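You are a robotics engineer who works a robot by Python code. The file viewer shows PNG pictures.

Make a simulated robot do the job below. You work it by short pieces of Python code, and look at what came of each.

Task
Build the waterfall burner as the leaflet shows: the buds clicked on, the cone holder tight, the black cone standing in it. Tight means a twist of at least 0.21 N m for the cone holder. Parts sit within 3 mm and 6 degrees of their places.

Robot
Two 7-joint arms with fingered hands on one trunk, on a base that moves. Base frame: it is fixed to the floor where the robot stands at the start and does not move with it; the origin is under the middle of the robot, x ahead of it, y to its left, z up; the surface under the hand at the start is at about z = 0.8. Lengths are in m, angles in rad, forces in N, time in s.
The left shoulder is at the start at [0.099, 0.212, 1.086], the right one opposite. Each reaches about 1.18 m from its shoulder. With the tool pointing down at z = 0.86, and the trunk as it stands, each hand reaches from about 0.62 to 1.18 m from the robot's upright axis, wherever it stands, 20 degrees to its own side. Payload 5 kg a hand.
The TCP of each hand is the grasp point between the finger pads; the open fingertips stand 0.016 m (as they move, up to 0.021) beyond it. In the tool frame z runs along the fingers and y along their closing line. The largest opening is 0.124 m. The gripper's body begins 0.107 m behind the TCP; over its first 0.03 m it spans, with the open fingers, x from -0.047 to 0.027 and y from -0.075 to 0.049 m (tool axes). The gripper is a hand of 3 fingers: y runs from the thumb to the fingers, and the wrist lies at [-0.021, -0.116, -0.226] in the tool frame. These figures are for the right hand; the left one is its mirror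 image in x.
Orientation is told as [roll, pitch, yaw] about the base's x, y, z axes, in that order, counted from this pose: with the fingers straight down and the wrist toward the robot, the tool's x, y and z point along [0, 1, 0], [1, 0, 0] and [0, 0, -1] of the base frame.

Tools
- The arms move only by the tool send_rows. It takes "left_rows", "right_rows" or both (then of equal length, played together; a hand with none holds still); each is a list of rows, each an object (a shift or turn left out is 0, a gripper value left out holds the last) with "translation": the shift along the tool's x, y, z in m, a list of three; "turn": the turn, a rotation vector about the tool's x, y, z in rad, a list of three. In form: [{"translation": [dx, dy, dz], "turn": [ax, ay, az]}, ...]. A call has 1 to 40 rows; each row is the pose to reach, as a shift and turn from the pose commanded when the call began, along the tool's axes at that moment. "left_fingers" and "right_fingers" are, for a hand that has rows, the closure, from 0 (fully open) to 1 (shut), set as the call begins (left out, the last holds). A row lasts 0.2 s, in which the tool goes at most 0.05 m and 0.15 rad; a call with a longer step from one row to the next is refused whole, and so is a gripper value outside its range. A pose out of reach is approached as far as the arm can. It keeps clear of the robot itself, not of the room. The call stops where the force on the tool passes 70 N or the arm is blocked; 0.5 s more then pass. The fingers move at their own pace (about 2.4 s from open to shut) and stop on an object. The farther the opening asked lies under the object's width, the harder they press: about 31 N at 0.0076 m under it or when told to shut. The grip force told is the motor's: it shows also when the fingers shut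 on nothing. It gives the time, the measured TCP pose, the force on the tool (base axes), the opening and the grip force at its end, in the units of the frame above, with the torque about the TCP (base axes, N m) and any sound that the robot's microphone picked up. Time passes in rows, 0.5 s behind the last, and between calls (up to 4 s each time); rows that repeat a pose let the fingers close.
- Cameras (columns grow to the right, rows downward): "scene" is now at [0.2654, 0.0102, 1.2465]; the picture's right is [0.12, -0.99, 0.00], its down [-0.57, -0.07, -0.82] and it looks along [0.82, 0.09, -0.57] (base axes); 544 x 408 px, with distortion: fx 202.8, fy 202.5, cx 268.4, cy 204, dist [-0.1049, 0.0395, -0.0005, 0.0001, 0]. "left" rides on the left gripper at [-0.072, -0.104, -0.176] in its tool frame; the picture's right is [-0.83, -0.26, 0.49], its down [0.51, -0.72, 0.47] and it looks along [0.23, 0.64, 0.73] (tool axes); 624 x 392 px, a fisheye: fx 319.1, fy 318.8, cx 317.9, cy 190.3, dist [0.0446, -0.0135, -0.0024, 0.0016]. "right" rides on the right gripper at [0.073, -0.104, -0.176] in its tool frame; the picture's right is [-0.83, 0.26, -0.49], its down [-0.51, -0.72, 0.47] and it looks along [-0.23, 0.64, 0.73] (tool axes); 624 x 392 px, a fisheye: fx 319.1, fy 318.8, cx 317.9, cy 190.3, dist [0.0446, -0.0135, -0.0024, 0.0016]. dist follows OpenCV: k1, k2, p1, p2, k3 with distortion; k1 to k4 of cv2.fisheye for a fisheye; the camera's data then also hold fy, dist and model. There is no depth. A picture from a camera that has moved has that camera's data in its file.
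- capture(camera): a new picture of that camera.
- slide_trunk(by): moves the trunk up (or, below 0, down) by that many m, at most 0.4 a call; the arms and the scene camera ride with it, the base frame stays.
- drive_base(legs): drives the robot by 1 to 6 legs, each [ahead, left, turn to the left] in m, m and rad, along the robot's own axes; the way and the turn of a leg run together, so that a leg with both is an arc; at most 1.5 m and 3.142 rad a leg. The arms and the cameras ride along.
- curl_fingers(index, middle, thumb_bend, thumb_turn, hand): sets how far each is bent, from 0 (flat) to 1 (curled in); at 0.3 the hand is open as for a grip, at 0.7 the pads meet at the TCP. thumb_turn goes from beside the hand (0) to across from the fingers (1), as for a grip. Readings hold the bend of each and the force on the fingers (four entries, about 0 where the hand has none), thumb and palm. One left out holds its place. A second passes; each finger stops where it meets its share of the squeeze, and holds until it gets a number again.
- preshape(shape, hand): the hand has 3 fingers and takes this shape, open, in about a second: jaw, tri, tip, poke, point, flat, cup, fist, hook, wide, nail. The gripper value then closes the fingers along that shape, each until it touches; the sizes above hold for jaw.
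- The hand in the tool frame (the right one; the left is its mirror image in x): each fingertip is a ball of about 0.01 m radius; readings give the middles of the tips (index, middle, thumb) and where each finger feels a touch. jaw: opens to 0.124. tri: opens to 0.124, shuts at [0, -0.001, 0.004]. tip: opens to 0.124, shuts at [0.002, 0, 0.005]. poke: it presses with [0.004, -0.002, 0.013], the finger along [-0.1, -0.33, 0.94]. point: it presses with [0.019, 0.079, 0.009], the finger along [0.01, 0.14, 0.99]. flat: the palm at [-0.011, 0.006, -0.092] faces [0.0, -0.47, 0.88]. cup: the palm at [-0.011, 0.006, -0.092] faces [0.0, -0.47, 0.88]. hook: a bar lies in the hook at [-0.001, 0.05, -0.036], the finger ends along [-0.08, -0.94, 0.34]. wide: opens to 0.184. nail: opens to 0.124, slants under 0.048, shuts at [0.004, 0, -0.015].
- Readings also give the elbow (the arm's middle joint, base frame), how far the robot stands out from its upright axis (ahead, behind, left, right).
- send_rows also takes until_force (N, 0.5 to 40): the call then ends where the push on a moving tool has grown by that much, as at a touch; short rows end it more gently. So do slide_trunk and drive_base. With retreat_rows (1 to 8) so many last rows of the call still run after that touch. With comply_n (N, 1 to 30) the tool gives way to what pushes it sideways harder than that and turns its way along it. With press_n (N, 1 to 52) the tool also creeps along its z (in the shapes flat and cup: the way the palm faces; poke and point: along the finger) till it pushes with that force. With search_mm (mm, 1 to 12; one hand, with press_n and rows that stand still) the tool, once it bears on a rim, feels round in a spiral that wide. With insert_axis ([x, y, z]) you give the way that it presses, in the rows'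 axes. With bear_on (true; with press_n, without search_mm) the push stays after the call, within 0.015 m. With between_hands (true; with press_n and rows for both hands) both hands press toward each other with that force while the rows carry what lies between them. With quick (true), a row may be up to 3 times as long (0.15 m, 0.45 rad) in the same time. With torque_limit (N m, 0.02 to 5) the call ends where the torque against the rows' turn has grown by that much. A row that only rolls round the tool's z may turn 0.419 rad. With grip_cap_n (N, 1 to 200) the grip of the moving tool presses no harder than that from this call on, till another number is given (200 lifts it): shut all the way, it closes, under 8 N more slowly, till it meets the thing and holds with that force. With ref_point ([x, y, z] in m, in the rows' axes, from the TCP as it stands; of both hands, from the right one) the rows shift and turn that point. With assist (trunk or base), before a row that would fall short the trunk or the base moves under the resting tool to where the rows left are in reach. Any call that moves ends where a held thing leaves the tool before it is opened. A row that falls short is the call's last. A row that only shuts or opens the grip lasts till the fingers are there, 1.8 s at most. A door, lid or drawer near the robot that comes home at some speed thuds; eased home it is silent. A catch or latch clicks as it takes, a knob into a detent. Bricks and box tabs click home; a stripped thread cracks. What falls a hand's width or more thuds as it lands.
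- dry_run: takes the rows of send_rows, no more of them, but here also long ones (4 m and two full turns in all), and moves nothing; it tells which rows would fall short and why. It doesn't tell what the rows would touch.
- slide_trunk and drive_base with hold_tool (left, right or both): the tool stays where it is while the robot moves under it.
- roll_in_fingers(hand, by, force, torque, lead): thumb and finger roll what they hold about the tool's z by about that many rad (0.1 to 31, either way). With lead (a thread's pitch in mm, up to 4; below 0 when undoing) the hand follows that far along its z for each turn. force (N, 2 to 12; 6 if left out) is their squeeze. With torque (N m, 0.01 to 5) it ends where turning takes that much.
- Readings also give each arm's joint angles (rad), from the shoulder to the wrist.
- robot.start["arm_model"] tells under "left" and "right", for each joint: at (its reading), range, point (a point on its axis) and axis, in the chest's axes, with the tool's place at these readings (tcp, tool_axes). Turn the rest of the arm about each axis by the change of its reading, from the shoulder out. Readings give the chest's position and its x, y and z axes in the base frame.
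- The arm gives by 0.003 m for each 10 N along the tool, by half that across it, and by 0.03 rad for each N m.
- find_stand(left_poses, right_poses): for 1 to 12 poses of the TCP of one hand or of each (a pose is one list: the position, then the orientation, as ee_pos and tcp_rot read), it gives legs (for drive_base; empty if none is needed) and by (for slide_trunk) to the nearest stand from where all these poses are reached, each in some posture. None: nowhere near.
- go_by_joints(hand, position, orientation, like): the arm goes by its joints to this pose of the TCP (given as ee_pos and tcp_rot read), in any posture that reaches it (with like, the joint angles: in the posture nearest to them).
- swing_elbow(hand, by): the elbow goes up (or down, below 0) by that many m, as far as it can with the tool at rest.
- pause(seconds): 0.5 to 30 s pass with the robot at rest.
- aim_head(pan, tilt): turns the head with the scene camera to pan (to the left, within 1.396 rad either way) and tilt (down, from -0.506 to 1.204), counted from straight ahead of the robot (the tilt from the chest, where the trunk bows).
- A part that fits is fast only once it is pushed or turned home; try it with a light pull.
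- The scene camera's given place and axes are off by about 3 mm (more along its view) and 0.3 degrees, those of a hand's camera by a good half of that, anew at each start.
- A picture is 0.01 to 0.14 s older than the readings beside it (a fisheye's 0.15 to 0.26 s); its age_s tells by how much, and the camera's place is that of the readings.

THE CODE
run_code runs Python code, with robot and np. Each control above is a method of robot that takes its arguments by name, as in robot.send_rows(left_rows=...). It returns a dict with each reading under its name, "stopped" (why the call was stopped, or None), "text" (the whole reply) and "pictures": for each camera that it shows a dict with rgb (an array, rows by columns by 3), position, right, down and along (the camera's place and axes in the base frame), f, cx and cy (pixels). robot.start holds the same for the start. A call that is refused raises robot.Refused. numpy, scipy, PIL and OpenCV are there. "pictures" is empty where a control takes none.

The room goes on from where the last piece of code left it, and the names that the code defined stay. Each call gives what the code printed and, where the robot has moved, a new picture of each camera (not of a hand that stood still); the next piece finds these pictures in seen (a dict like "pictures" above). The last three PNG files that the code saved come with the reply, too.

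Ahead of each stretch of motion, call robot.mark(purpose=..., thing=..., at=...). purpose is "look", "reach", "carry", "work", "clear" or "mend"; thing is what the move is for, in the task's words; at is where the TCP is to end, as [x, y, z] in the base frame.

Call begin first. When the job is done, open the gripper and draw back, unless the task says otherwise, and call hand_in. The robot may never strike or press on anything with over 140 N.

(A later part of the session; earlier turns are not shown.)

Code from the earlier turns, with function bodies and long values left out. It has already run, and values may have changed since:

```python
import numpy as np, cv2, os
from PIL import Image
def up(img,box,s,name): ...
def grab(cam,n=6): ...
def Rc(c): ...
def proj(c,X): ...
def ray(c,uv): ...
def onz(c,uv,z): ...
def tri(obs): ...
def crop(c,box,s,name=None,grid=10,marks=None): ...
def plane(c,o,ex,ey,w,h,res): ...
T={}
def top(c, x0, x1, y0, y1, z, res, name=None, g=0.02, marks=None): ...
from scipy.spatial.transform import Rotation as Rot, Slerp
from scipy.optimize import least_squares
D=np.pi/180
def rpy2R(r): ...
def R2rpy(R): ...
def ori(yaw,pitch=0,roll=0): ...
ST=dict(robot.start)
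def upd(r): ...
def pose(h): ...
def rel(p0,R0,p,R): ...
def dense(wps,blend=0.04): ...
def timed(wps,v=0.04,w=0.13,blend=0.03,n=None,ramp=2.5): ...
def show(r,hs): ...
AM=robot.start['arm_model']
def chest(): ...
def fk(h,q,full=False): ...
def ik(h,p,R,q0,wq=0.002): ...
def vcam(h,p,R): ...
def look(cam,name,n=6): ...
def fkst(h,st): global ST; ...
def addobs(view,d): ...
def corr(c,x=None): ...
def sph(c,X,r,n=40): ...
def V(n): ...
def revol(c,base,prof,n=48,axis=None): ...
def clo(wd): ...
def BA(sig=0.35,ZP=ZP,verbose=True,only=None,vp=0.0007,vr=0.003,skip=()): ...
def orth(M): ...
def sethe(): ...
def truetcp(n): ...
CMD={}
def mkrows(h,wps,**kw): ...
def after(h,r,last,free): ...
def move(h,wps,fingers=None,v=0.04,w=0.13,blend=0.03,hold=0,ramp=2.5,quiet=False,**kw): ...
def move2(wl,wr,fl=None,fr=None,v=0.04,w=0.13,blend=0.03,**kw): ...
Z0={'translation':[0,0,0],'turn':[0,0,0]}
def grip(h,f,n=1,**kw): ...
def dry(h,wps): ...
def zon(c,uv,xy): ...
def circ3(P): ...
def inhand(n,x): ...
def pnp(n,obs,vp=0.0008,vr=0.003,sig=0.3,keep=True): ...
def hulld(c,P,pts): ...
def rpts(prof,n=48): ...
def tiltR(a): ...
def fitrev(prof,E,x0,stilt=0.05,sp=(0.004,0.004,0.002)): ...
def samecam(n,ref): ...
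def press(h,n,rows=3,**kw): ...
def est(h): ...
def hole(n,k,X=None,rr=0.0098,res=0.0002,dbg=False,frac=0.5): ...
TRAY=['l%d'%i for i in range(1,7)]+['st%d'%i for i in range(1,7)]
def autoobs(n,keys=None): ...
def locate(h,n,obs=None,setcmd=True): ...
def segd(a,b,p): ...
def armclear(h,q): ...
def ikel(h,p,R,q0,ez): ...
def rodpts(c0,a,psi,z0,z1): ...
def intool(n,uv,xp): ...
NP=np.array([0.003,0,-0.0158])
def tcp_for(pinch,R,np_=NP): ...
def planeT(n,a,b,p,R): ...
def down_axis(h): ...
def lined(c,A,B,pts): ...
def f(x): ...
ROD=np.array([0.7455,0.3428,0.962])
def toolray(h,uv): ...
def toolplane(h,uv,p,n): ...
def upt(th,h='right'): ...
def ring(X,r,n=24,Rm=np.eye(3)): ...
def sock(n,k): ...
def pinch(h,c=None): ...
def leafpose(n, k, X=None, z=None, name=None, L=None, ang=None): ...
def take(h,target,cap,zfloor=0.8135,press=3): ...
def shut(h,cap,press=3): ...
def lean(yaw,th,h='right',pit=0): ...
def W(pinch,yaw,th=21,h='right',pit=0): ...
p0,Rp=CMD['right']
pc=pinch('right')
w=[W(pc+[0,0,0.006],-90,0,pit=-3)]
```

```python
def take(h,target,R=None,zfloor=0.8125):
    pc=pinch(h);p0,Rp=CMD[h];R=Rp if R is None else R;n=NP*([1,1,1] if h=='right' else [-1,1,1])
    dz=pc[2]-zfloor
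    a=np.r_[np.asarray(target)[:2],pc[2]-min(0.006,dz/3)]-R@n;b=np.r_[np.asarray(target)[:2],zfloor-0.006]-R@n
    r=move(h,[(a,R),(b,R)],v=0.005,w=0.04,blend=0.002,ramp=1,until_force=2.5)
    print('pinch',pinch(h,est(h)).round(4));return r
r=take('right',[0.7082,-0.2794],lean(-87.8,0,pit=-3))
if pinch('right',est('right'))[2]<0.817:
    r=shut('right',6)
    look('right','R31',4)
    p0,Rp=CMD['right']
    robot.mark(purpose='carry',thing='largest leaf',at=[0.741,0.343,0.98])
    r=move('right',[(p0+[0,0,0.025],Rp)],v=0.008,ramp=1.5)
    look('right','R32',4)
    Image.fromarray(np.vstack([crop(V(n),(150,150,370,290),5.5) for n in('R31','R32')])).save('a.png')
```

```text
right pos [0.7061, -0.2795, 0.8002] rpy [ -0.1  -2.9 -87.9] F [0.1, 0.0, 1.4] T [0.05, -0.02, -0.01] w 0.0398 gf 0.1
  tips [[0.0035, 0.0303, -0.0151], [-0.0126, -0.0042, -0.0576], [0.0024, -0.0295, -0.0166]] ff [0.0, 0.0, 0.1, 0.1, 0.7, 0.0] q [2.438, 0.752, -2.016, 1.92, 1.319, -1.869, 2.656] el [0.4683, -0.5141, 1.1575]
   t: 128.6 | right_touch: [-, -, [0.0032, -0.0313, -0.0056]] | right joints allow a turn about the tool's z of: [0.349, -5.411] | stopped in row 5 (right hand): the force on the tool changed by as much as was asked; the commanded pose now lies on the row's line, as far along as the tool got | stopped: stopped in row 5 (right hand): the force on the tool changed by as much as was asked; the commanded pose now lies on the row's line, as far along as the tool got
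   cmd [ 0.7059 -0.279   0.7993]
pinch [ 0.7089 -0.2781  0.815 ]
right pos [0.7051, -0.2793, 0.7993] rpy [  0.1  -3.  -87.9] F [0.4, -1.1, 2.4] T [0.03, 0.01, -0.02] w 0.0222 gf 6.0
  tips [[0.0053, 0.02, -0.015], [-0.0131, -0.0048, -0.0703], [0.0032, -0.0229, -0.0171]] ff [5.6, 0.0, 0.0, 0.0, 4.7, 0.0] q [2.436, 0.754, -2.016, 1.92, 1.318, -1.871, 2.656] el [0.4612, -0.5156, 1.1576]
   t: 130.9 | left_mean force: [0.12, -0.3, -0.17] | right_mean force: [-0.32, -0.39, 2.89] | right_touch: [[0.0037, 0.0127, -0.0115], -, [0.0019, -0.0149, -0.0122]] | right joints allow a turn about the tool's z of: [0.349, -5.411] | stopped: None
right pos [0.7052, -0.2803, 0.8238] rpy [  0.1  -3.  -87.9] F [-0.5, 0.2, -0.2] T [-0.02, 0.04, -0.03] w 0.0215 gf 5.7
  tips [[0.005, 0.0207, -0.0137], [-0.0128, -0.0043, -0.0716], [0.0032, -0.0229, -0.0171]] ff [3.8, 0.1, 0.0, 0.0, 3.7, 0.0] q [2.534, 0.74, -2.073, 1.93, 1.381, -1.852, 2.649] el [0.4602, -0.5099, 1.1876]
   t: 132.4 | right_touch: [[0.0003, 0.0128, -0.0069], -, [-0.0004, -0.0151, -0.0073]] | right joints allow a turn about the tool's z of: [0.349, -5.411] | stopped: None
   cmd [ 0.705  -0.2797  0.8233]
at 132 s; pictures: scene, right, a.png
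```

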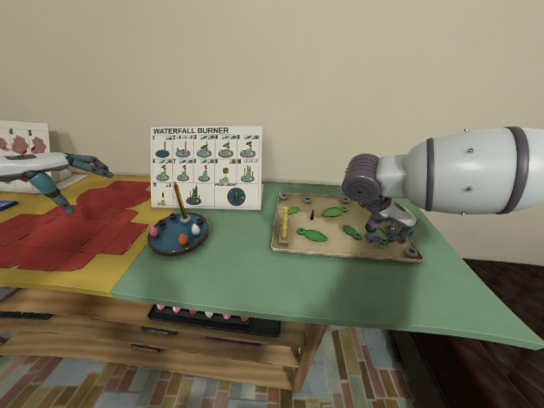

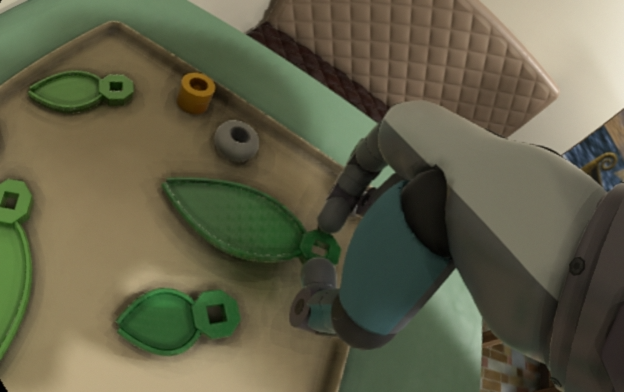

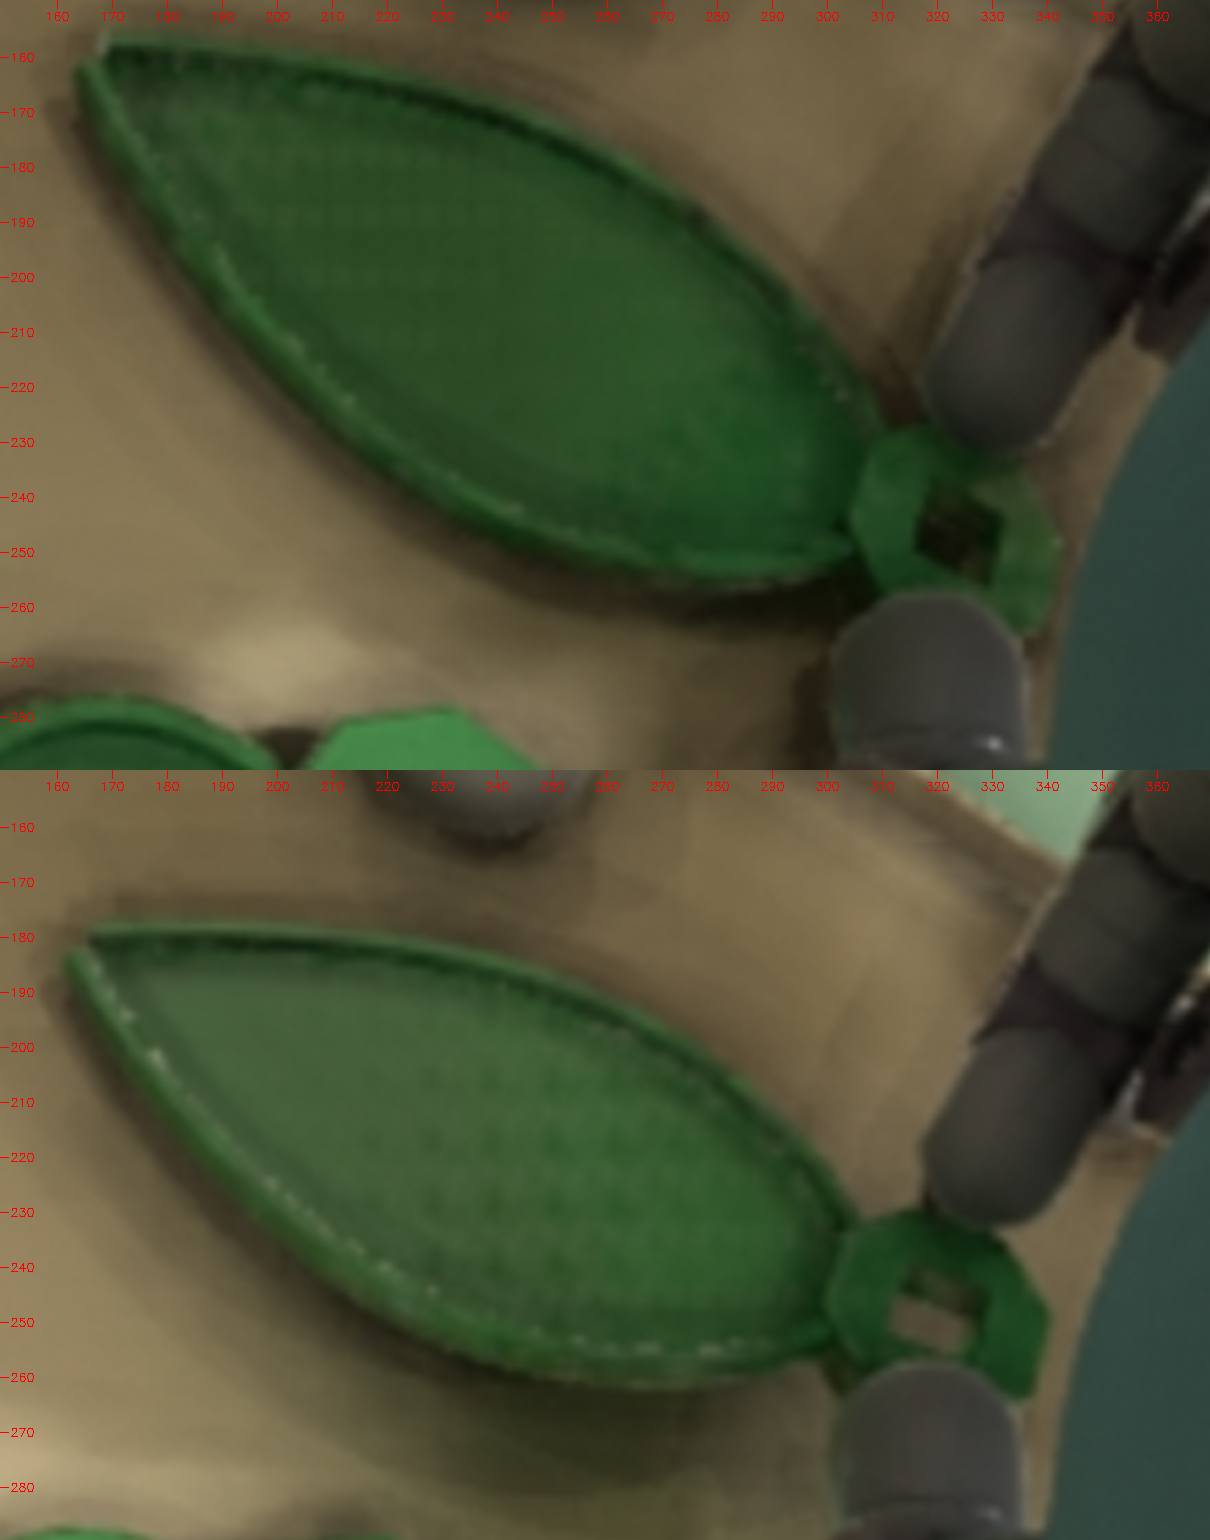

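```python
p0,Rp=CMD['right']
robot.mark(purpose='mend',thing='largest leaf',at=(p0+[0,0,-0.0215]).tolist())
r=move('right',[(p0+[0,0,-0.0215],Rp)],v=0.008,ramp=1.5)
r=grip('right',1.0,n=3,grip_cap_n=20)
look('right','R33',4)
p0,Rp=CMD['right']
r=move('right',[(p0+[0,0,0.02],Rp)],v=0.008,ramp=1.5)
look('right','R34',4)
Image.fromarray(np.vstack([crop(V(n),(150,150,370,290),5.5) for n in('R33','R34')])).save('a.png')
```

```text
right pos [0.7046, -0.2813, 0.8027] rpy [  0.1  -3.  -87.9] F [0.4, -0.6, 3.1] T [0.02, 0.01, -0.03] w 0.0209 gf 6.5
  tips [[0.005, 0.0192, -0.0149], [-0.0129, -0.0036, -0.0707], [0.0028, -0.0231, -0.0164]] ff [6.3, 0.0, 0.0, 0.1, 6.2, 0.1] q [2.499, 0.738, -2.079, 1.923, 1.354, -1.834, 2.662] el [0.4636, -0.5083, 1.1702]
   t: 133.8 | right_touch: [[-0.0005, 0.0122, -0.0073], -, [-0.0007, -0.0149, -0.007]] | right joints allow a turn about the tool's z of: [0.349, -5.411] | stopped: None
   cmd [ 0.705  -0.2797  0.8018]
right pos [0.7046, -0.2812, 0.803] rpy [ -0.1  -2.9 -87.9] F [-0.3, -0.1, 3.8] T [0.0, -0.06, -0.03] w 0.0206 gf 20.0
  tips [[0.0065, 0.0189, -0.0136], [-0.0129, -0.0036, -0.0707], [0.0028, -0.0231, -0.0164]] ff [16.9, 0.1, 0.1, 0.0, 17.2, 0.0] q [2.499, 0.738, -2.077, 1.923, 1.354, -1.834, 2.662] el [0.4636, -0.5083, 1.1702]
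   t: 134.5 | left_mean force: [0.25, -0.18, -0.21] | right_mean force: [0.17, -0.02, 2.59] | right_touch: [[0.0005, 0.0131, -0.0076], -, [-0.0004, -0.0147, -0.006]] | right joints allow a turn about the tool's z of: [0.349, -5.411] | stopped: None
right pos [0.7056, -0.2799, 0.8211] rpy [ -0.1  -2.9 -87.9] F [1.1, -0.6, -0.6] T [0.01, 0.03, 0.02] w 0.0191 gf 20.6
  tips [[0.0065, 0.0189, -0.0136], [-0.0129, -0.0036, -0.0707], [0.0028, -0.0231, -0.0164]] ff [16.2, 0.0, 0.0, 0.1, 16.5, 0.0] q [2.519, 0.744, -2.061, 1.929, 1.37, -1.857, 2.649] el [0.4604, -0.5109, 1.1799]
   t: 135.7 | right_touch: [[-0.0004, 0.0128, -0.0056], -, [-0.0026, -0.0156, -0.0062]] | right joints allow a turn about the tool's z of: [0.349, -5.411] | stopped: None
   cmd [ 0.705  -0.2797  0.8218]
at 136 s; pictures: scene, a.png
```

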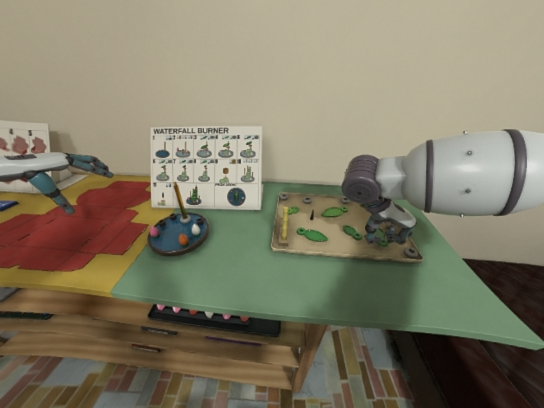

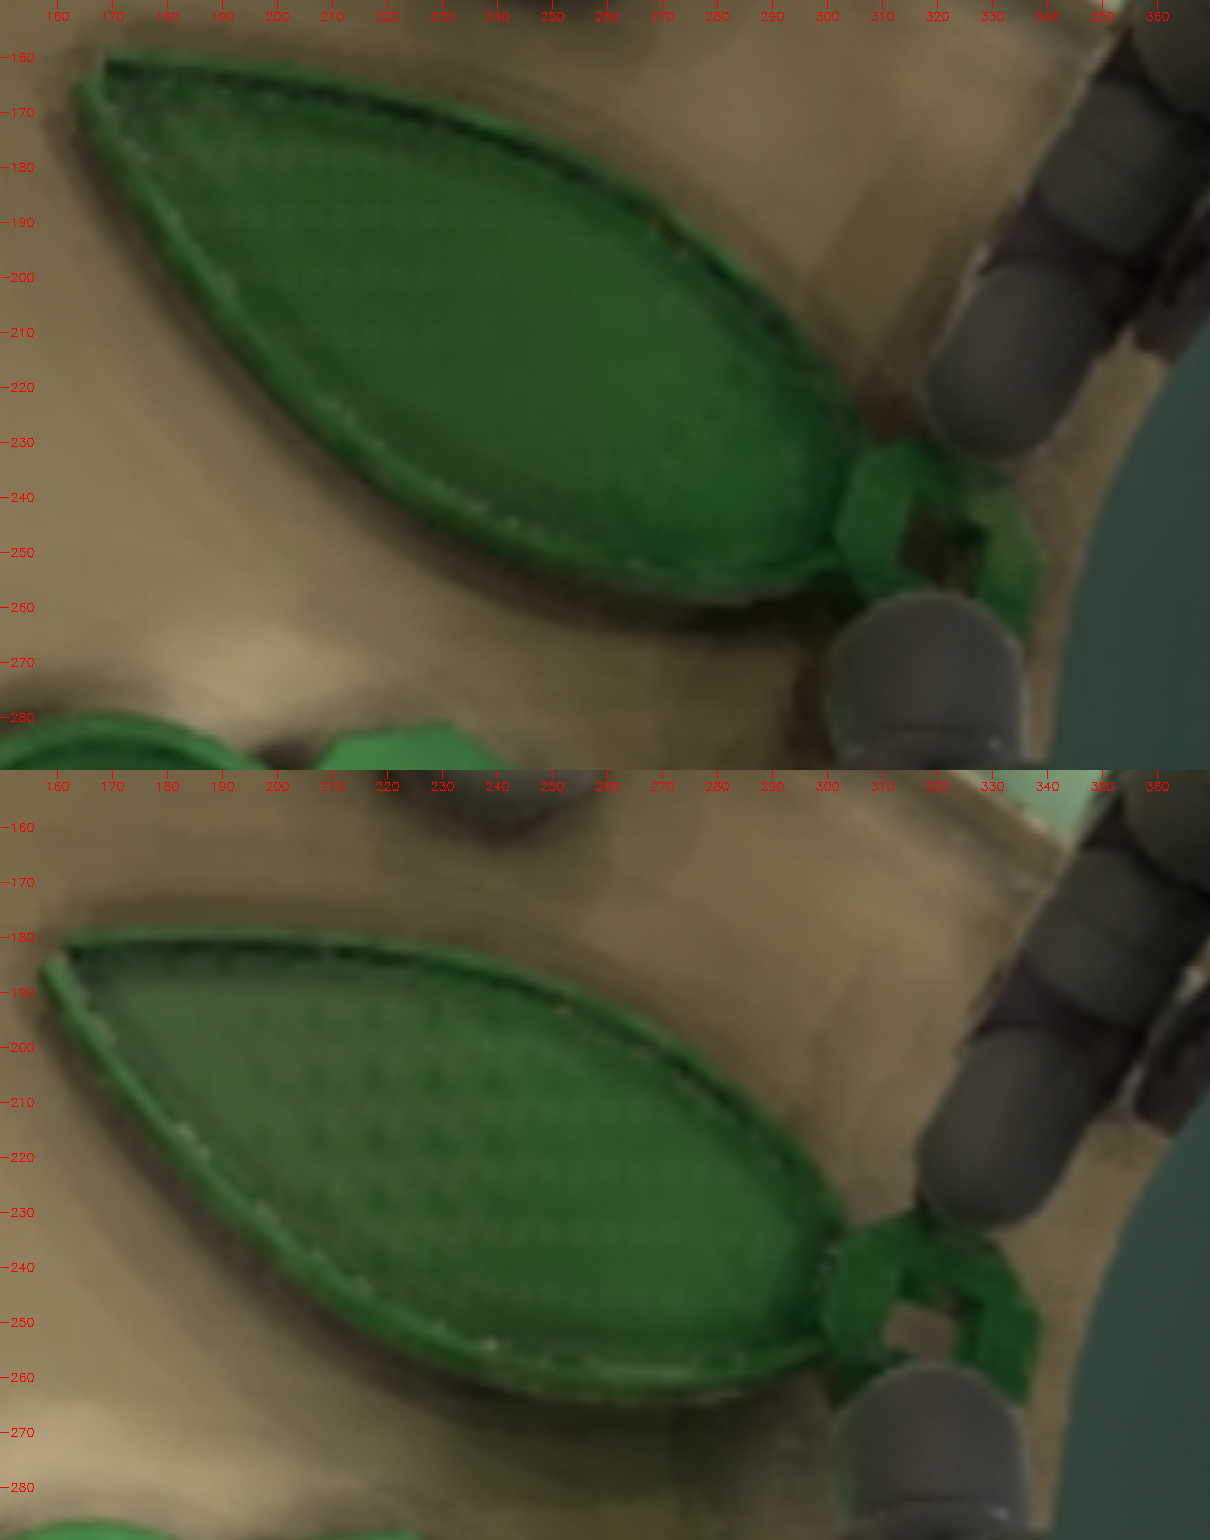

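```python
def feas(h,p,R,seeds,sh=np.zeros(3),ezmin=None):
    rg=np.array(AM[h]['range']);best=None
    for q0 in seeds:
        def f(q):
            a,B,J=fk(h,q,True);m=np.minimum(q-rg[:,0],rg[:,1]-q)
            return np.r_[a-(p-sh),0.3*Rot.from_matrix(B@R.T).as_rotvec(),0.01*np.maximum(0,0.35-m)]
        s=least_squares(f,np.clip(q0,rg[:,0]+.02,rg[:,1]-.02),bounds=(rg[:,0],rg[:,1]),max_nfev=50)
        e=np.linalg.norm(s.fun[:6]);m=np.minimum(s.x-rg[:,0],rg[:,1]-s.x).min()
        sc=m-100*e
        if best is None or sc>best[0]:best=(sc,e,m,s.x)
    return best
sd=[np.array(x) for x in([2.3,0.8,-1.8,1.8,1.3,-1.8,2.4],[2.0,0.3,-1.3,1.4,1.5,-1.4,-1.5],[2.1,0.3,-1.4,1.5,1.0,-1.3,0.5])]
dirs={'l1':2,'l2':114.6,'l3':-107.2,'l4':36.8,'l5':34.9,'l6':-45}
def rep(h,sh):
    out=[]
    sg=-90 if h=='left' else 90
    for k,a in dirs.items():
        p,R=W(np.r_[T[k][:2],0.815],a+sg,0,h);b=feas(h,p,R,sd,sh);out.append('%s:%s'%(k,('%.2f q7 %.1f'%(b[2],b[3][6])) if b[1]<0.002 else 'X'))
    for z,th in((0.98,0),(0.98,15),(0.84,21)):
        p,R=W([0.7455,0.343,z],-sg,th,h);b=feas(h,p,R,sd,sh);out.append('rod%.2f/%d:%s'%(z,th,('%.2f q7 %.1f'%(b[2],b[3][6])) if b[1]<0.002 else 'X'))
    print(h,sh,' | '.join(out))
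rep('left',np.zeros(3));rep('left',np.array([0.05,-0.1,0.05]))
for sh in([0,0,0],[0,0.25,0],[0.05,0.35,0.05]): rep('right',np.array(sh,float))
```

```text
left [0. 0. 0.] l1:0.56 q7 -0.3 | l2:0.39 q7 1.6 | l3:0.30 q7 -2.6 | l4:0.31 q7 0.0 | l5:0.69 q7 0.4 | l6:0.44 q7 -1.8 | rod0.98/0:0.15 q7 2.4 | rod0.98/15:0.18 q7 2.6 | rod0.84/21:0.23 q7 2.8
left [ 0.05 -0.1   0.05] l1:0.77 q7 -0.2 | l2:0.38 q7 1.7 | l3:0.35 q7 -2.5 | l4:0.59 q7 0.2 | l5:0.64 q7 0.4 | l6:0.53 q7 -1.8 | rod0.98/0:0.14 q7 2.3 | rod0.98/15:0.20 q7 2.5 | rod0.84/21:0.34 q7 2.7
right [0. 0. 0.] l1:0.74 q7 -1.1 | l2:0.00 q7 3.0 | l3:0.43 q7 1.7 | l4:0.22 q7 -2.2 | l5:0.53 q7 -1.6 | l6:0.94 q7 0.2 | rod0.98/0:X | rod0.98/15:X | rod0.84/21:X
right [0.   0.25 0.  ] l1:0.49 q7 -1.5 | l2:0.08 q7 2.7 | l3:0.47 q7 1.4 | l4:X | l5:0.35 q7 -2.1 | l6:0.78 q7 -0.2 | rod0.98/0:0.18 q7 2.7 | rod0.98/15:0.05 q7 3.0 | rod0.84/21:X
right [0.05 0.35 0.05] l1:0.52 q7 -1.8 | l2:0.18 q7 2.7 | l3:0.42 q7 1.3 | l4:X | l5:0.35 q7 -2.2 | l6:0.85 q7 -0.4 | rod0.98/0:0.16 q7 2.8 | rod0.98/15:X | rod0.84/21:0.06 q7 -2.9
at 136 s; pictures: none, as the robot has not moved
```

```python
p0,Rp=CMD['right']
robot.mark(purpose='mend',thing='largest leaf',at=(p0+[0,0,-0.018]).tolist())
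r=move('right',[(p0+[0,0,-0.018],Rp)],v=0.008,ramp=1.5)
r=grip('right',clo(0.042))
r=upd(robot.preshape(shape='nail',hand='left'));show(r,['left'])
CMD['left']=(est('left')[0],orth(est('left')[1]+truetcp('L2')[1]))
pc=pinch('right')
RW=(np.array([0.66,-0.58,0.96]),ori(15,-20))
wr=[W([pc[0],pc[1],0.90],-85,0),W([0.69,-0.46,0.98],-35,0),RW]
wl=[W([0.70,0.47,1.06],-35,0,'left'),W([0.71,0.15,1.06],-55,0,'left'),W([0.71,-0.14,1.02],-80,0,'left'),W([0.709,-0.28,0.92],-88,0,'left'),W([0.709,-0.28,0.84],-88,0,'left',pit=-2)]
def rows2(wl,wr,lagl=0,lagr=0,**kw):
    a=[Z0]*lagl+mkrows('left',wl,**kw);b=[Z0]*lagr+mkrows('right',wr,**kw);n=max(len(a),len(b))
    return a+[a[-1]]*(n-len(a)),b+[b[-1]]*(n-len(b))
a,b=rows2(wl,wr,blend=0.05);print(len(a));print(robot.dry_run(left_rows=a,right_rows=b)['text'])
q=np.array(ST['left_joint angles'])
for p,R in timed([CMD['left']]+wl)[::3]:
    q,e=ik('left',p,R,q);J=fk('left',q,True)[2];print(q.round(2),round(e,4),armclear('left',q),'rod',np.round(segd(J[3],J[5],ROD),3))
print(proj(vcam('right',*RW),np.array([[0.71,-0.28,0.84],[0.82,-0.28,0.84]])))
```

```text
right pos [0.7064, -0.2811, 0.8041] rpy [  0.1  -2.9 -87.9] F [-0.5, 0.7, 1.6] T [0.04, 0.0, 0.0] w 0.0192 gf 20.1
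  tips [[0.0065, 0.0189, -0.0136], [-0.0129, -0.0036, -0.0707], [0.0031, -0.0221, -0.016]] ff [17.2, 0.1, 0.0, 0.0, 17.6, 0.0] q [2.48, 0.738, -2.07, 1.92, 1.346, -1.834, 2.662] el [0.4657, -0.5075, 1.1732]
   t: 137.0 | right_touch: [[0.001, 0.0127, -0.0075], -, [-0.0005, -0.0152, -0.007]] | right joints allow a turn about the tool's z of: [0.349, -5.411] | stopped: None
   cmd [ 0.705  -0.2797  0.8038]
right pos [0.7047, -0.2806, 0.804] rpy [ -0.2  -3.  -87.9] F [-1.2, 0.6, 0.1] T [0.0, -0.02, -0.01] w 0.0413 gf 0.1
  tips [[0.0037, 0.0313, -0.014], [-0.0127, -0.0053, -0.0571], [0.0031, -0.0317, -0.0164]] ff [0.0, 0.0, 0.0, 0.1, 0.0, 0.0] q [2.48, 0.737, -2.072, 1.918, 1.346, -1.836, 2.662] el [0.4657, -0.5075, 1.1732]
   t: 138.5 | left_mean force: [-0.08, 0.05, 0.0] | right_mean force: [-0.14, 0.08, 0.69] | right joints allow a turn about the tool's z of: [0.349, -5.411] | stopped: None
left pos [0.6933, 0.6001, 0.9489] rpy [  0.1 -25.2 -25. ] F [0.0, 0.1, 0.7] T [0.01, -0.03, -0.01] w 0.1158 gf 0.1
  tips [[-0.0014, 0.0696, 0.0029], [0.0123, -0.0048, -0.0549], [0.0002, -0.0712, 0.0013]] ff [0.0, 0.1, 0.0, 0.0, 0.0, 0.0] q [0.866, 0.911, 0.52, 1.74, 1.435, -1.372, -0.483] el [0.1945, 0.599, 0.8239]
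   t: 139.4 | stopped: None
28
every row is in reach
left fingertips at the last pose, as now bent (base frame): [[0.712, -0.352, 0.824], [0.724, -0.274, 0.881], [0.708, -0.208, 0.82]]
right fingertips at the last pose, as now bent (base frame): [[0.683, -0.57, 0.984], [0.641, -0.599, 1.012], [0.626, -0.587, 0.964]]
[ 0.88  0.93  0.5   1.75  1.43 -1.38 -0.46] 0.0 (array([0.718, 0.712]), array([0.197, 0.606, 0.831])) rod [0.444 0.983]
[ 1.26  1.02  0.11  1.77  1.41 -1.66 -0.27] 0.0 (array([0.661, 0.763]), array([0.276, 0.621, 0.909])) rod [0.397 0.854]
[ 1.54  0.89 -0.13  1.81  1.38 -1.84 -0.15] 0.0 (array([0.577, 0.737]), array([0.361, 0.582, 0.929])) rod [0.334 0.694]
[ 1.62  0.74 -0.26  1.89  1.36 -1.86 -0.07] 0.0 (array([0.488, 0.745]), array([0.418, 0.53 , 0.92 ])) rod [0.272 0.596]
[ 1.7   0.58 -0.39  1.9   1.33 -1.86 -0.01] 0.0 (array([0.4  , 0.689]), array([0.474, 0.462, 0.919])) rod [0.222 0.457]
[ 1.74  0.41 -0.51  1.86  1.29 -1.82 -0.04] 0.0 (array([0.311, 0.626]), array([0.513, 0.385, 0.916])) rod [0.191 0.329]
[ 1.77  0.23 -0.63  1.75  1.26 -1.77 -0.12] 0.0 (array([0.228, 0.536]), array([0.54 , 0.301, 0.919])) rod [0.198 0.183]
[ 1.77  0.08 -0.73  1.61  1.21 -1.68 -0.23] 0.0 (array([0.154, 0.48 ]), array([0.547, 0.224, 0.913])) rod [0.235 0.068]
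[ 1.72 -0.04 -0.83  1.47  1.15 -1.56 -0.35] 0.0 (array([0.099, 0.47 ]), array([0.534, 0.167, 0.889])) rod [0.284 0.002]
[ 1.63 -0.02 -0.87  1.47  1.11 -1.47 -0.41] 0.0 (array([0.075, 0.568]), array([0.514, 0.177, 0.848])) rod [0.304 0.087]
[[ 79.95594275 125.95899172]
 [142.62321654 108.88553586]]
at 140 s; pictures: scene, right, left
```

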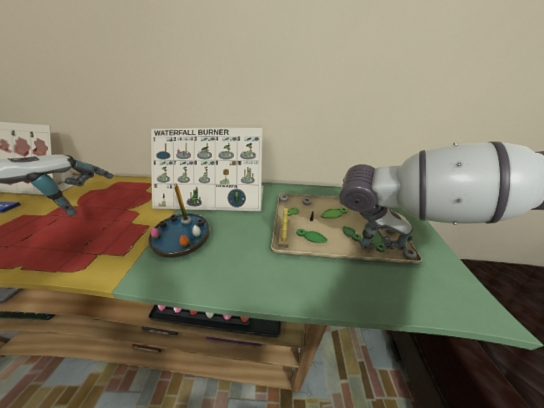

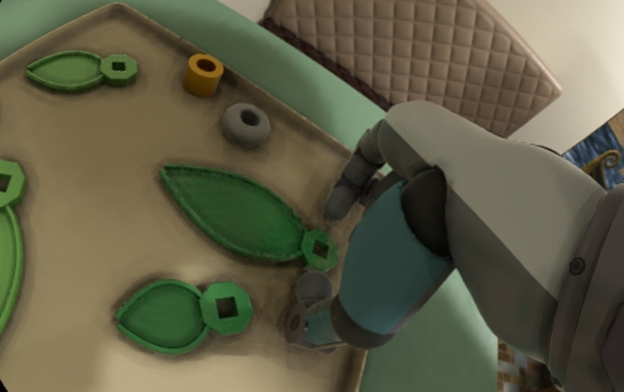

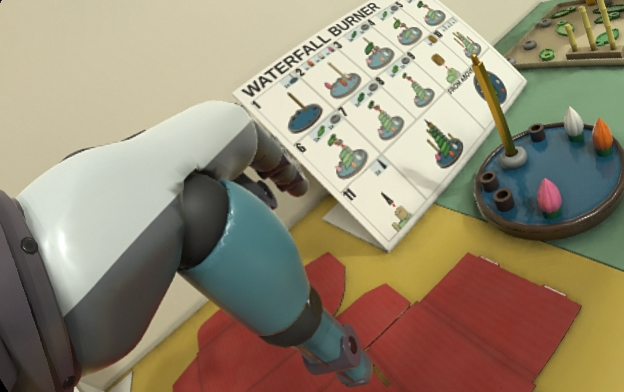

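```python
robot.mark(purpose='reach',thing='largest leaf',at=wl[-1][0].tolist())
r=upd(robot.swing_elbow(hand='left',by=0.27));show(r,['left'])
wl=[W([0.70,0.47,1.06],-35,0,'left'),W([0.71,0.15,1.06],-55,0,'left'),W([0.71,-0.14,1.02],-80,0,'left'),W([0.709,-0.28,0.92],-88,0,'left'),W([0.709,-0.28,0.845],-88,0,'left',pit=-2)]
q=np.array(ST['left_joint angles'])
for p,R in timed([CMD['left']]+wl)[::3]:
    q,e=ik('left',p,R,q);J=fk('left',q,True)[2];print(q.round(2),round(e,4),armclear('left',q),'rod',np.round(segd(J[3],J[5],ROD),3))
a,b=rows2(wl,wr,blend=0.05);print(len(a));print(robot.dry_run(left_rows=a,right_rows=b)['text'])
```

```text
left pos [0.6934, 0.6001, 0.9488] rpy [  0.1 -25.  -25. ] F [-0.8, 1.2, -0.5] T [0.01, -0.02, -0.01] w 0.1158 gf 0.0
  tips [[0.0001, 0.0706, 0.0034], [0.0126, -0.0039, -0.0568], [0.0002, -0.0712, 0.0013]] ff [0.0, 0.0, 0.1, 0.0, 0.0, 0.1] q [-0.513, 1.445, 1.23, 1.74, 2.084, -0.688, -0.632] el [0.0777, 0.6935, 1.0638]
   t: 145.6 | stopped: None
[-0.51  1.46  1.25  1.75  2.05 -0.71 -0.59] 0.0 (array([0.729, 1.   ]), array([0.085, 0.691, 1.067])) rod [0.444 1.   ]
[-0.41  1.65  1.3   1.76  1.88 -1.06 -0.32] 0.0 (array([0.67, 1.  ]), array([0.165, 0.687, 1.114])) rod [0.403 1.   ]
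[-0.38  1.83  1.3   1.81  1.89 -1.17 -0.2 ] 0.0 (array([0.589, 1.   ]), array([0.236, 0.666, 1.161])) rod [0.361 1.   ]
[-0.41  1.97  1.31  1.89  1.91 -1.09 -0.12] 0.0 (array([0.502, 1.   ]), array([0.293, 0.638, 1.19 ])) rod [0.326 1.   ]
[-0.44  2.16  1.34  1.9   1.92 -1.01 -0.06] 0.0 (array([0.425, 1.   ]), array([0.362, 0.591, 1.22 ])) rod [0.325 0.928]
[-0.5   2.36  1.37  1.86  1.95 -0.95 -0.09] 0.0 (array([0.354, 1.   ]), array([0.433, 0.523, 1.235])) rod [0.327 0.704]
[-0.69  2.57  1.57  1.76  1.87 -1.01 -0.12] 0.0035 (array([0.307, 0.994]), array([0.507, 0.443, 1.19 ])) rod [0.3  0.38]
[-0.79  2.57  1.57  1.85  1.8  -0.81 -0.17] 0.0854 (array([0.243, 1.   ]), array([0.516, 0.443, 1.149])) rod [0.265 0.375]
[-0.94  2.57  1.57  1.91  1.66 -0.65 -0.21] 0.1571 (array([0.158, 1.   ]), array([0.52 , 0.443, 1.085])) rod [0.22  0.374]
[-1.06  2.57  1.57  1.9   1.57 -0.61 -0.23] 0.1579 (array([0.097, 1.   ]), array([0.517, 0.443, 1.036])) rod [0.196 0.384]
28
every row is in reach
left fingertips at the last pose, as now bent (base frame): [[0.713, -0.352, 0.829], [0.724, -0.274, 0.886], [0.708, -0.209, 0.825]]
right fingertips at the last pose, as now bent (base frame): [[0.683, -0.57, 0.984], [0.641, -0.599, 1.012], [0.626, -0.587, 0.964]]
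at 148 s; pictures: scene
```

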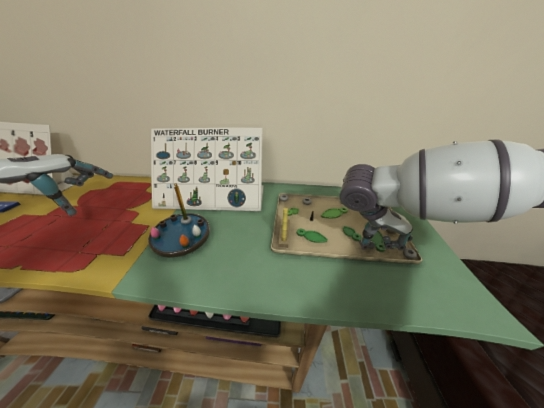

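```python
ql=np.array(ST['left_joint angles'])
for tg,ez in((W([0.70,0.47,1.08],-35,0,'left'),1.12),(W([0.70,0.30,1.10],-45,0,'left'),1.15)):
    qg,e=ikel('left',tg[0],tg[1],np.array([2.2,0.9,-1.0,1.8,1.6,-1.4,0.0]),ez);print(qg.round(2),e)
    for s_ in np.linspace(0,1,7):
        p,R,J=fk('left',ql+(qg-ql)*s_,True);print('  ',round(s_,2),p.round(3),R[:,2].round(2),J[3].round(2))
    q=qg
    for p,R in timed([tg]+wl[1:])[::3]:
        q,e=ik('left',p,R,q);print('    ',q.round(2),round(e,4),armclear('left',q))
```

```text
[ 2.4   1.37 -1.37  1.72  1.82 -1.33 -0.22] 7.2900021955320585e-09
   0.0 [0.694 0.6   0.948] [ 0.38 -0.18 -0.91] [0.08 0.69 1.06]
   0.17 [0.692 0.578 0.942] [ 0.32 -0.24 -0.92] [0.09 0.69 1.04]
   0.33 [0.698 0.543 0.944] [ 0.25 -0.28 -0.93] [0.12 0.69 1.02]
   0.5 [0.707 0.506 0.958] [ 0.17 -0.28 -0.94] [0.16 0.68 1.02]
   0.67 [0.714 0.476 0.984] [ 0.1  -0.23 -0.97] [0.19 0.68 1.04]
   0.83 [0.713 0.463 1.02 ] [ 0.05 -0.13 -0.99] [0.22 0.68 1.07]
   1.0 [0.702 0.472 1.064] [-0. -0. -1.] [0.23 0.67 1.12]
     [ 2.4   1.36 -1.37  1.73  1.82 -1.32 -0.22] 0.0 (array([0.649, 1.   ]), array([0.23 , 0.673, 1.12 ]))
     [ 2.39  1.27 -1.38  1.83  1.81 -1.28 -0.13] 0.0 (array([0.569, 1.   ]), array([0.272, 0.658, 1.127]))
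     [ 2.39  1.11 -1.39  1.89  1.79 -1.23 -0.05] 0.0 (array([0.48, 1.  ]), array([0.337, 0.626, 1.138]))
     [ 2.37  0.92 -1.4   1.89  1.77 -1.18  0.  ] 0.0 (array([0.401, 1.   ]), array([0.41 , 0.573, 1.147]))
     [ 2.35  0.71 -1.41  1.83  1.77 -1.14 -0.03] 0.0 (array([0.335, 1.   ]), array([0.48 , 0.498, 1.149]))
     [ 2.32  0.48 -1.42  1.7   1.78 -1.12 -0.13] 0.0 (array([0.293, 0.839]), array([0.536, 0.402, 1.145]))
     [ 2.26  0.28 -1.46  1.57  1.75 -1.06 -0.2 ] 0.0 (array([0.227, 0.676]), array([0.568, 0.312, 1.116]))
     [ 2.15  0.17 -1.51  1.47  1.69 -0.97 -0.29] 0.0 (array([0.148, 0.599]), array([0.577, 0.256, 1.064]))
[ 2.48  1.19 -1.43  1.86  1.84 -1.28 -0.07] 1.4125702563272917e-14
   0.0 [0.694 0.6   0.948] [ 0.38 -0.18 -0.91] [0.08 0.69 1.06]
   0.17 [0.685 0.57  0.939] [ 0.33 -0.28 -0.9 ] [0.09 0.69 1.03]
   0.33 [0.693 0.511 0.937] [ 0.25 -0.37 -0.9 ] [0.12 0.68 0.99]
   0.5 [0.708 0.435 0.954] [ 0.16 -0.41 -0.9 ] [0.18 0.67 0.98]
   0.67 [0.717 0.361 0.988] [ 0.07 -0.36 -0.93] [0.24 0.66 1.01]
   0.83 [0.715 0.311 1.033] [ 0.01 -0.22 -0.98] [0.29 0.65 1.07]
   1.0 [0.702 0.302 1.084] [-0. -0. -1.] [0.3  0.64 1.15]
     [ 2.48  1.18 -1.43  1.86  1.84 -1.27 -0.06] 0.0 (array([0.537, 1.   ]), array([0.306, 0.641, 1.15 ]))
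     [ 2.44  1.04 -1.45  1.9   1.81 -1.2  -0.02] 0.0 (array([0.455, 1.   ]), array([0.362, 0.608, 1.155]))
     [ 2.41  0.85 -1.46  1.88  1.79 -1.13 -0.01] 0.0 (array([0.374, 1.   ]), array([0.433, 0.549, 1.16 ]))
     [ 2.38  0.64 -1.46  1.79  1.8  -1.1  -0.07] 0.0 (array([0.319, 1.   ]), array([0.499, 0.467, 1.161]))
     [ 2.34  0.41 -1.47  1.65  1.81 -1.08 -0.17] 0.0 (array([0.276, 0.788]), array([0.548, 0.37 , 1.151]))
     [ 2.26  0.22 -1.51  1.52  1.77 -1.02 -0.24] 0.0 (array([0.209, 0.633]), array([0.573, 0.282, 1.116]))
     [ 2.15  0.17 -1.56  1.47  1.7  -0.91 -0.3 ] 0.0 (array([0.132, 0.62 ]), array([0.576, 0.259, 1.062]))
at 148 s; pictures: none, as the robot has not moved
```

```python
tg=W([0.70,0.48,1.08],-35,0,'left')
qg,e=ikel('left',tg[0],tg[1],np.array([2.4,1.37,-1.37,1.72,1.82,-1.33,-0.22]),1.14)
r=upd(robot.go_by_joints(hand='left',position=tg[0].tolist(),orientation=R2rpy(tg[1]).tolist(),like=qg.tolist()));show(r,['left'])
CMD['left']=tg
if ST['left_joint angles'][0]>2.0:
    wl=[W([0.71,0.15,1.06],-55,0,'left'),W([0.71,-0.14,1.03],-80,0,'left'),W([0.709,-0.28,0.93],-88,0,'left'),W([0.709,-0.28,0.87],-88,0,'left',pit=-2)]
    a,b=rows2(wl,wr,blend=0.05);print(len(a));t_=robot.dry_run(left_rows=a,right_rows=b)['text'];print(t_)
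    if t_.startswith('every'):
        r=upd(robot.send_rows(left_rows=a,right_rows=b,left_fingers=clo(0.039)));after('left',r,wl[-1],True);after('right',r,wr[-1],True);show(r,['left','right'])
        print(armclear('left',ST['left_joint angles']))
```

```text
left pos [0.7011, 0.4817, 1.0643] rpy [ -0.2  -0.1 -35. ] F [-0.3, 0.4, -0.2] T [0.01, -0.01, 0.01] w 0.1158 gf 0.1
  tips [[0.0001, 0.0706, 0.0034], [0.0126, -0.0039, -0.0568], [0.0002, -0.0712, 0.0013]] ff [0.0, 0.1, 0.0, 0.0, 0.0, 0.1] q [2.545, 1.375, -1.539, 1.7, 1.857, -1.299, -0.255] el [0.2163, 0.673, 1.1304]
   t: 160.3 | stopped: None
24
every row is in reach
left fingertips at the last pose, as now bent (base frame): [[0.715, -0.351, 0.854], [0.725, -0.274, 0.911], [0.71, -0.209, 0.85]]
right fingertips at the last pose, as now bent (base frame): [[0.683, -0.57, 0.984], [0.641, -0.599, 1.012], [0.626, -0.587, 0.964]]
left pos [0.7145, -0.2825, 0.8539] rpy [  0.1  -1.8 -88.1] F [-0.7, 0.5, 0.8] T [0.0, 0.01, -0.02] w 0.0398 gf 0.2
  tips [[-0.0034, 0.03, -0.0148], [0.0126, -0.0039, -0.0568], [-0.0036, -0.0298, -0.0169]] ff [0.0, 0.0, 0.0, 0.0, 0.0, 0.0] q [2.213, 0.169, -1.616, 1.464, 1.787, -0.876, -0.319] el [0.5745, 0.257, 1.0936]
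right pos [0.6597, -0.5807, 0.9598] rpy [  0.1 -20.1  15. ] F [0.8, 0.4, -0.7] T [-0.03, 0.0, 0.02] w 0.0415 gf 0.1
  tips [[0.0037, 0.0313, -0.014], [-0.0127, -0.0053, -0.0571], [0.0031, -0.0317, -0.0164]] ff [0.0, 0.1, 0.0, 0.0, 0.0, 0.1] q [2.597, 1.761, -1.808, 1.925, 1.663, -0.745, -0.129] el [0.048, -0.6866, 1.0586]
   t: 166.3 | left joints allow a turn about the tool's z of: [2.269, -3.316] | right joints allow a turn about the tool's z of: [2.793, -2.967] | stopped: None
(array([0.155, 0.628]), array([0.575, 0.256, 1.094]))
at 166 s; pictures: scene, right, left
```

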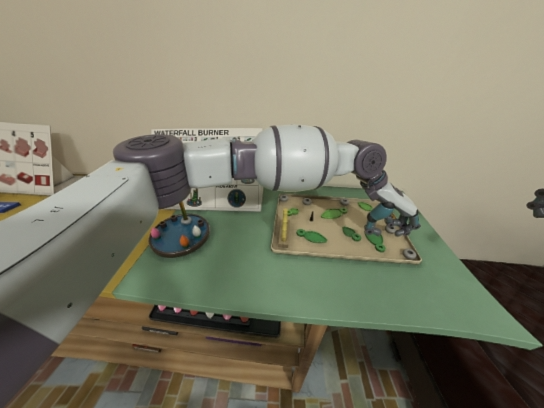

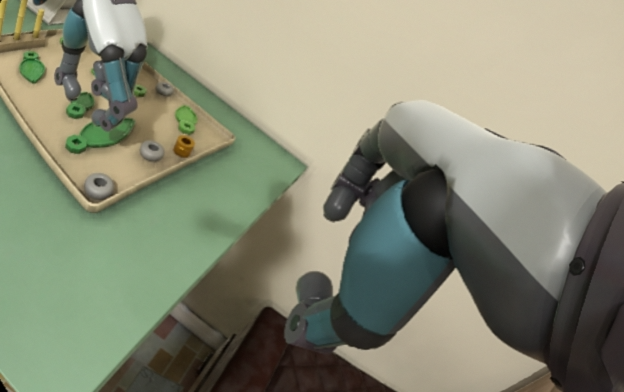

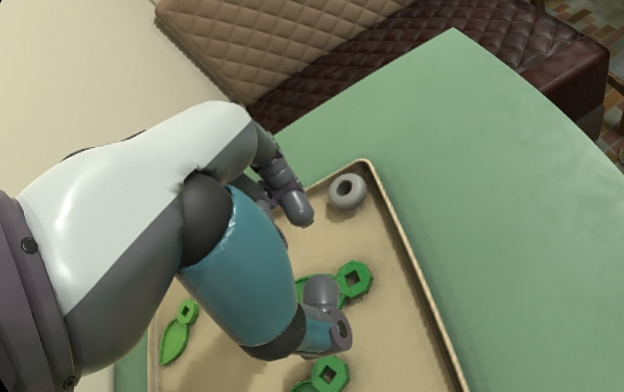

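```python
locate('left','L17')
o=hole('L17','l1');h1=onz(V('L17'),o[0],0.81);print(o,h1,pinch('left'))
look('right','R35');ob=autoobs('R35');print(ob)
pt,Rt=truetcp('L17')
M=np.vstack([sph(V('L17'),pt+Rt@np.array(t),0.009) for t in ST['left_fingertips']])
im1=crop(V('L17'),(270,165,390,335),5,marks=np.vstack([M,o[0]]))
pt,Rt=truetcp('R30')
M=np.vstack([sph(V('R30'),pt+Rt@np.array(t),0.009) for t in [[0.0035,0.029,-0.0141],[0.0032,-0.0308,-0.0155]]])
im2=crop(V('R30'),(246,165,366,335),5,marks=M)[:,::-1]
Image.fromarray(np.hstack([im1,im2])).save('a.png')
top(V('L17'),0.68,0.84,-0.33,-0.23,0.81,0.00016,'b.png',marks=[h1]);
```

```text
['l4']
L17 dx [ 0.07 -0.1   0.07] [-0.03 -0.03 -0.  ] res [ 0. -0.]
true [ 0.7139 -0.2814  0.853 ] [-1.000e-02 -1.820e+00 -8.817e+01] est [ 0.7135 -0.2822  0.8544] [-1.000e-02 -1.830e+00 -8.809e+01] cmd [ 0.712  -0.2804  0.8542] [  0.  -2. -88.]
(array([351.90265607, 277.43074969]), 0.00011138000000000002) [ 0.70894988 -0.27780489  0.81      ] [ 0.71089743 -0.28097494  0.86883794]
{'l3': array([30.64395507, 54.00776196]), 'l4': array([187.034529  , 125.15300166]), 'l5': array([ 75.68466066, 108.27232288]), 'st3': array([164.9987877 ,  85.53857362]), 'st4': array([152.81478587, 146.95992596]), 'st6': array([ 99.36788884, 181.75161362])}
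at 166 s; pictures: a.png, b.png
```

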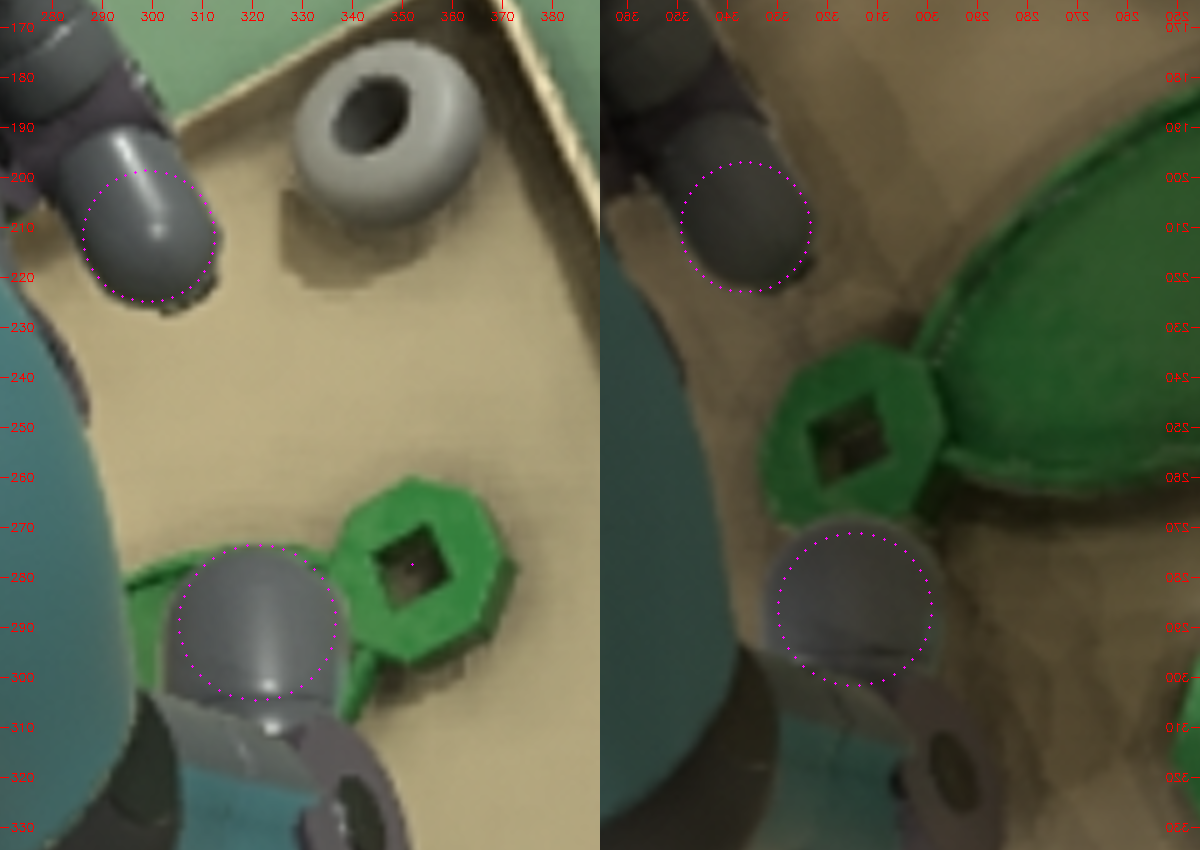

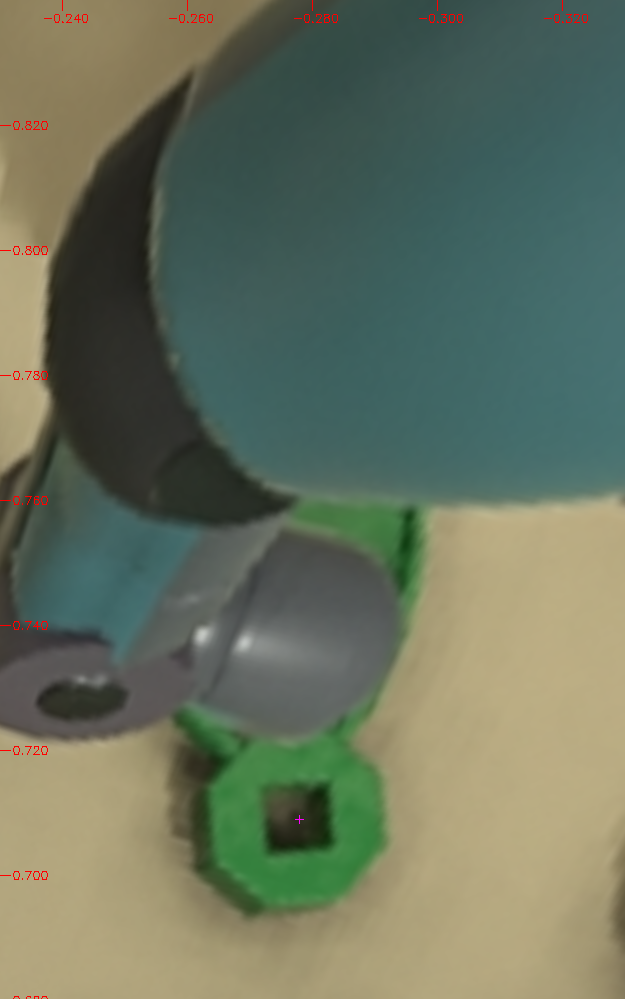

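```python
pnp('R35',ob,sig=0.4)
Rg=lean(-87,0,'left',pit=-2)
tgt=h1+[-0.0008,0,0]
robot.mark(purpose='reach',thing='largest leaf',at=W(np.r_[tgt[:2],0.8135],-87,0,'left',-2)[0].tolist())
r=move('left',[W(np.r_[tgt[:2],0.845],-87,0,'left',-2),W(np.r_[tgt[:2],0.823],-87,0,'left',-2)],v=0.015,blend=0.005)
locate('left','L18')
o=hole('L18','l1');h1=onz(V('L18'),o[0],0.81);print(o,h1,pinch('left'))
crop(V('L18'),(270,165,390,335),5,'a.png',marks=[o[0]]);
```

```text
R35 dx [ 0.1  -0.25  0.33] [0.1  0.04 0.09] res [-0.3  0.  -0.2  0.  -0.4  0.1  0.5  0.3 -0.2  0.4  0.6 -0.7]
left pos [0.7113, -0.2779, 0.8076] rpy [  0.2  -2.3 -87.1] F [0.0, -0.8, 0.5] T [0.01, -0.02, 0.04] w 0.0398 gf 0.1
  tips [[-0.0034, 0.03, -0.0148], [0.0126, -0.0039, -0.0568], [-0.0036, -0.0298, -0.0169]] ff [0.1, 0.1, 0.0, 0.1, 0.0, 0.1] q [2.171, 0.182, -1.658, 1.484, 1.737, -0.81, -0.298] el [0.5747, 0.2643, 1.0722]
   t: 167.8 | left joints allow a turn about the tool's z of: [2.443, -3.316] | stopped: None
   cmd [ 0.7112 -0.2782  0.8072]
['st6']
L18 dx [-0.43  0.28  0.02] [0.06 0.09 0.01] res [-0.1  0.1]
true [ 0.7135 -0.277   0.8082] [  0.28  -2.3  -87.08] est [ 0.7106 -0.2776  0.8086] [  0.1   -2.33 -87.09] cmd [ 0.7112 -0.2782  0.8072] [  0.  -2. -87.]
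(array([317.77802268, 255.22323306]), 0.00010618000000000002) [ 0.71178394 -0.27737092  0.81      ] [ 0.71039814 -0.27648748  0.82401157]
at 168 s; pictures: scene, left, a.png
```

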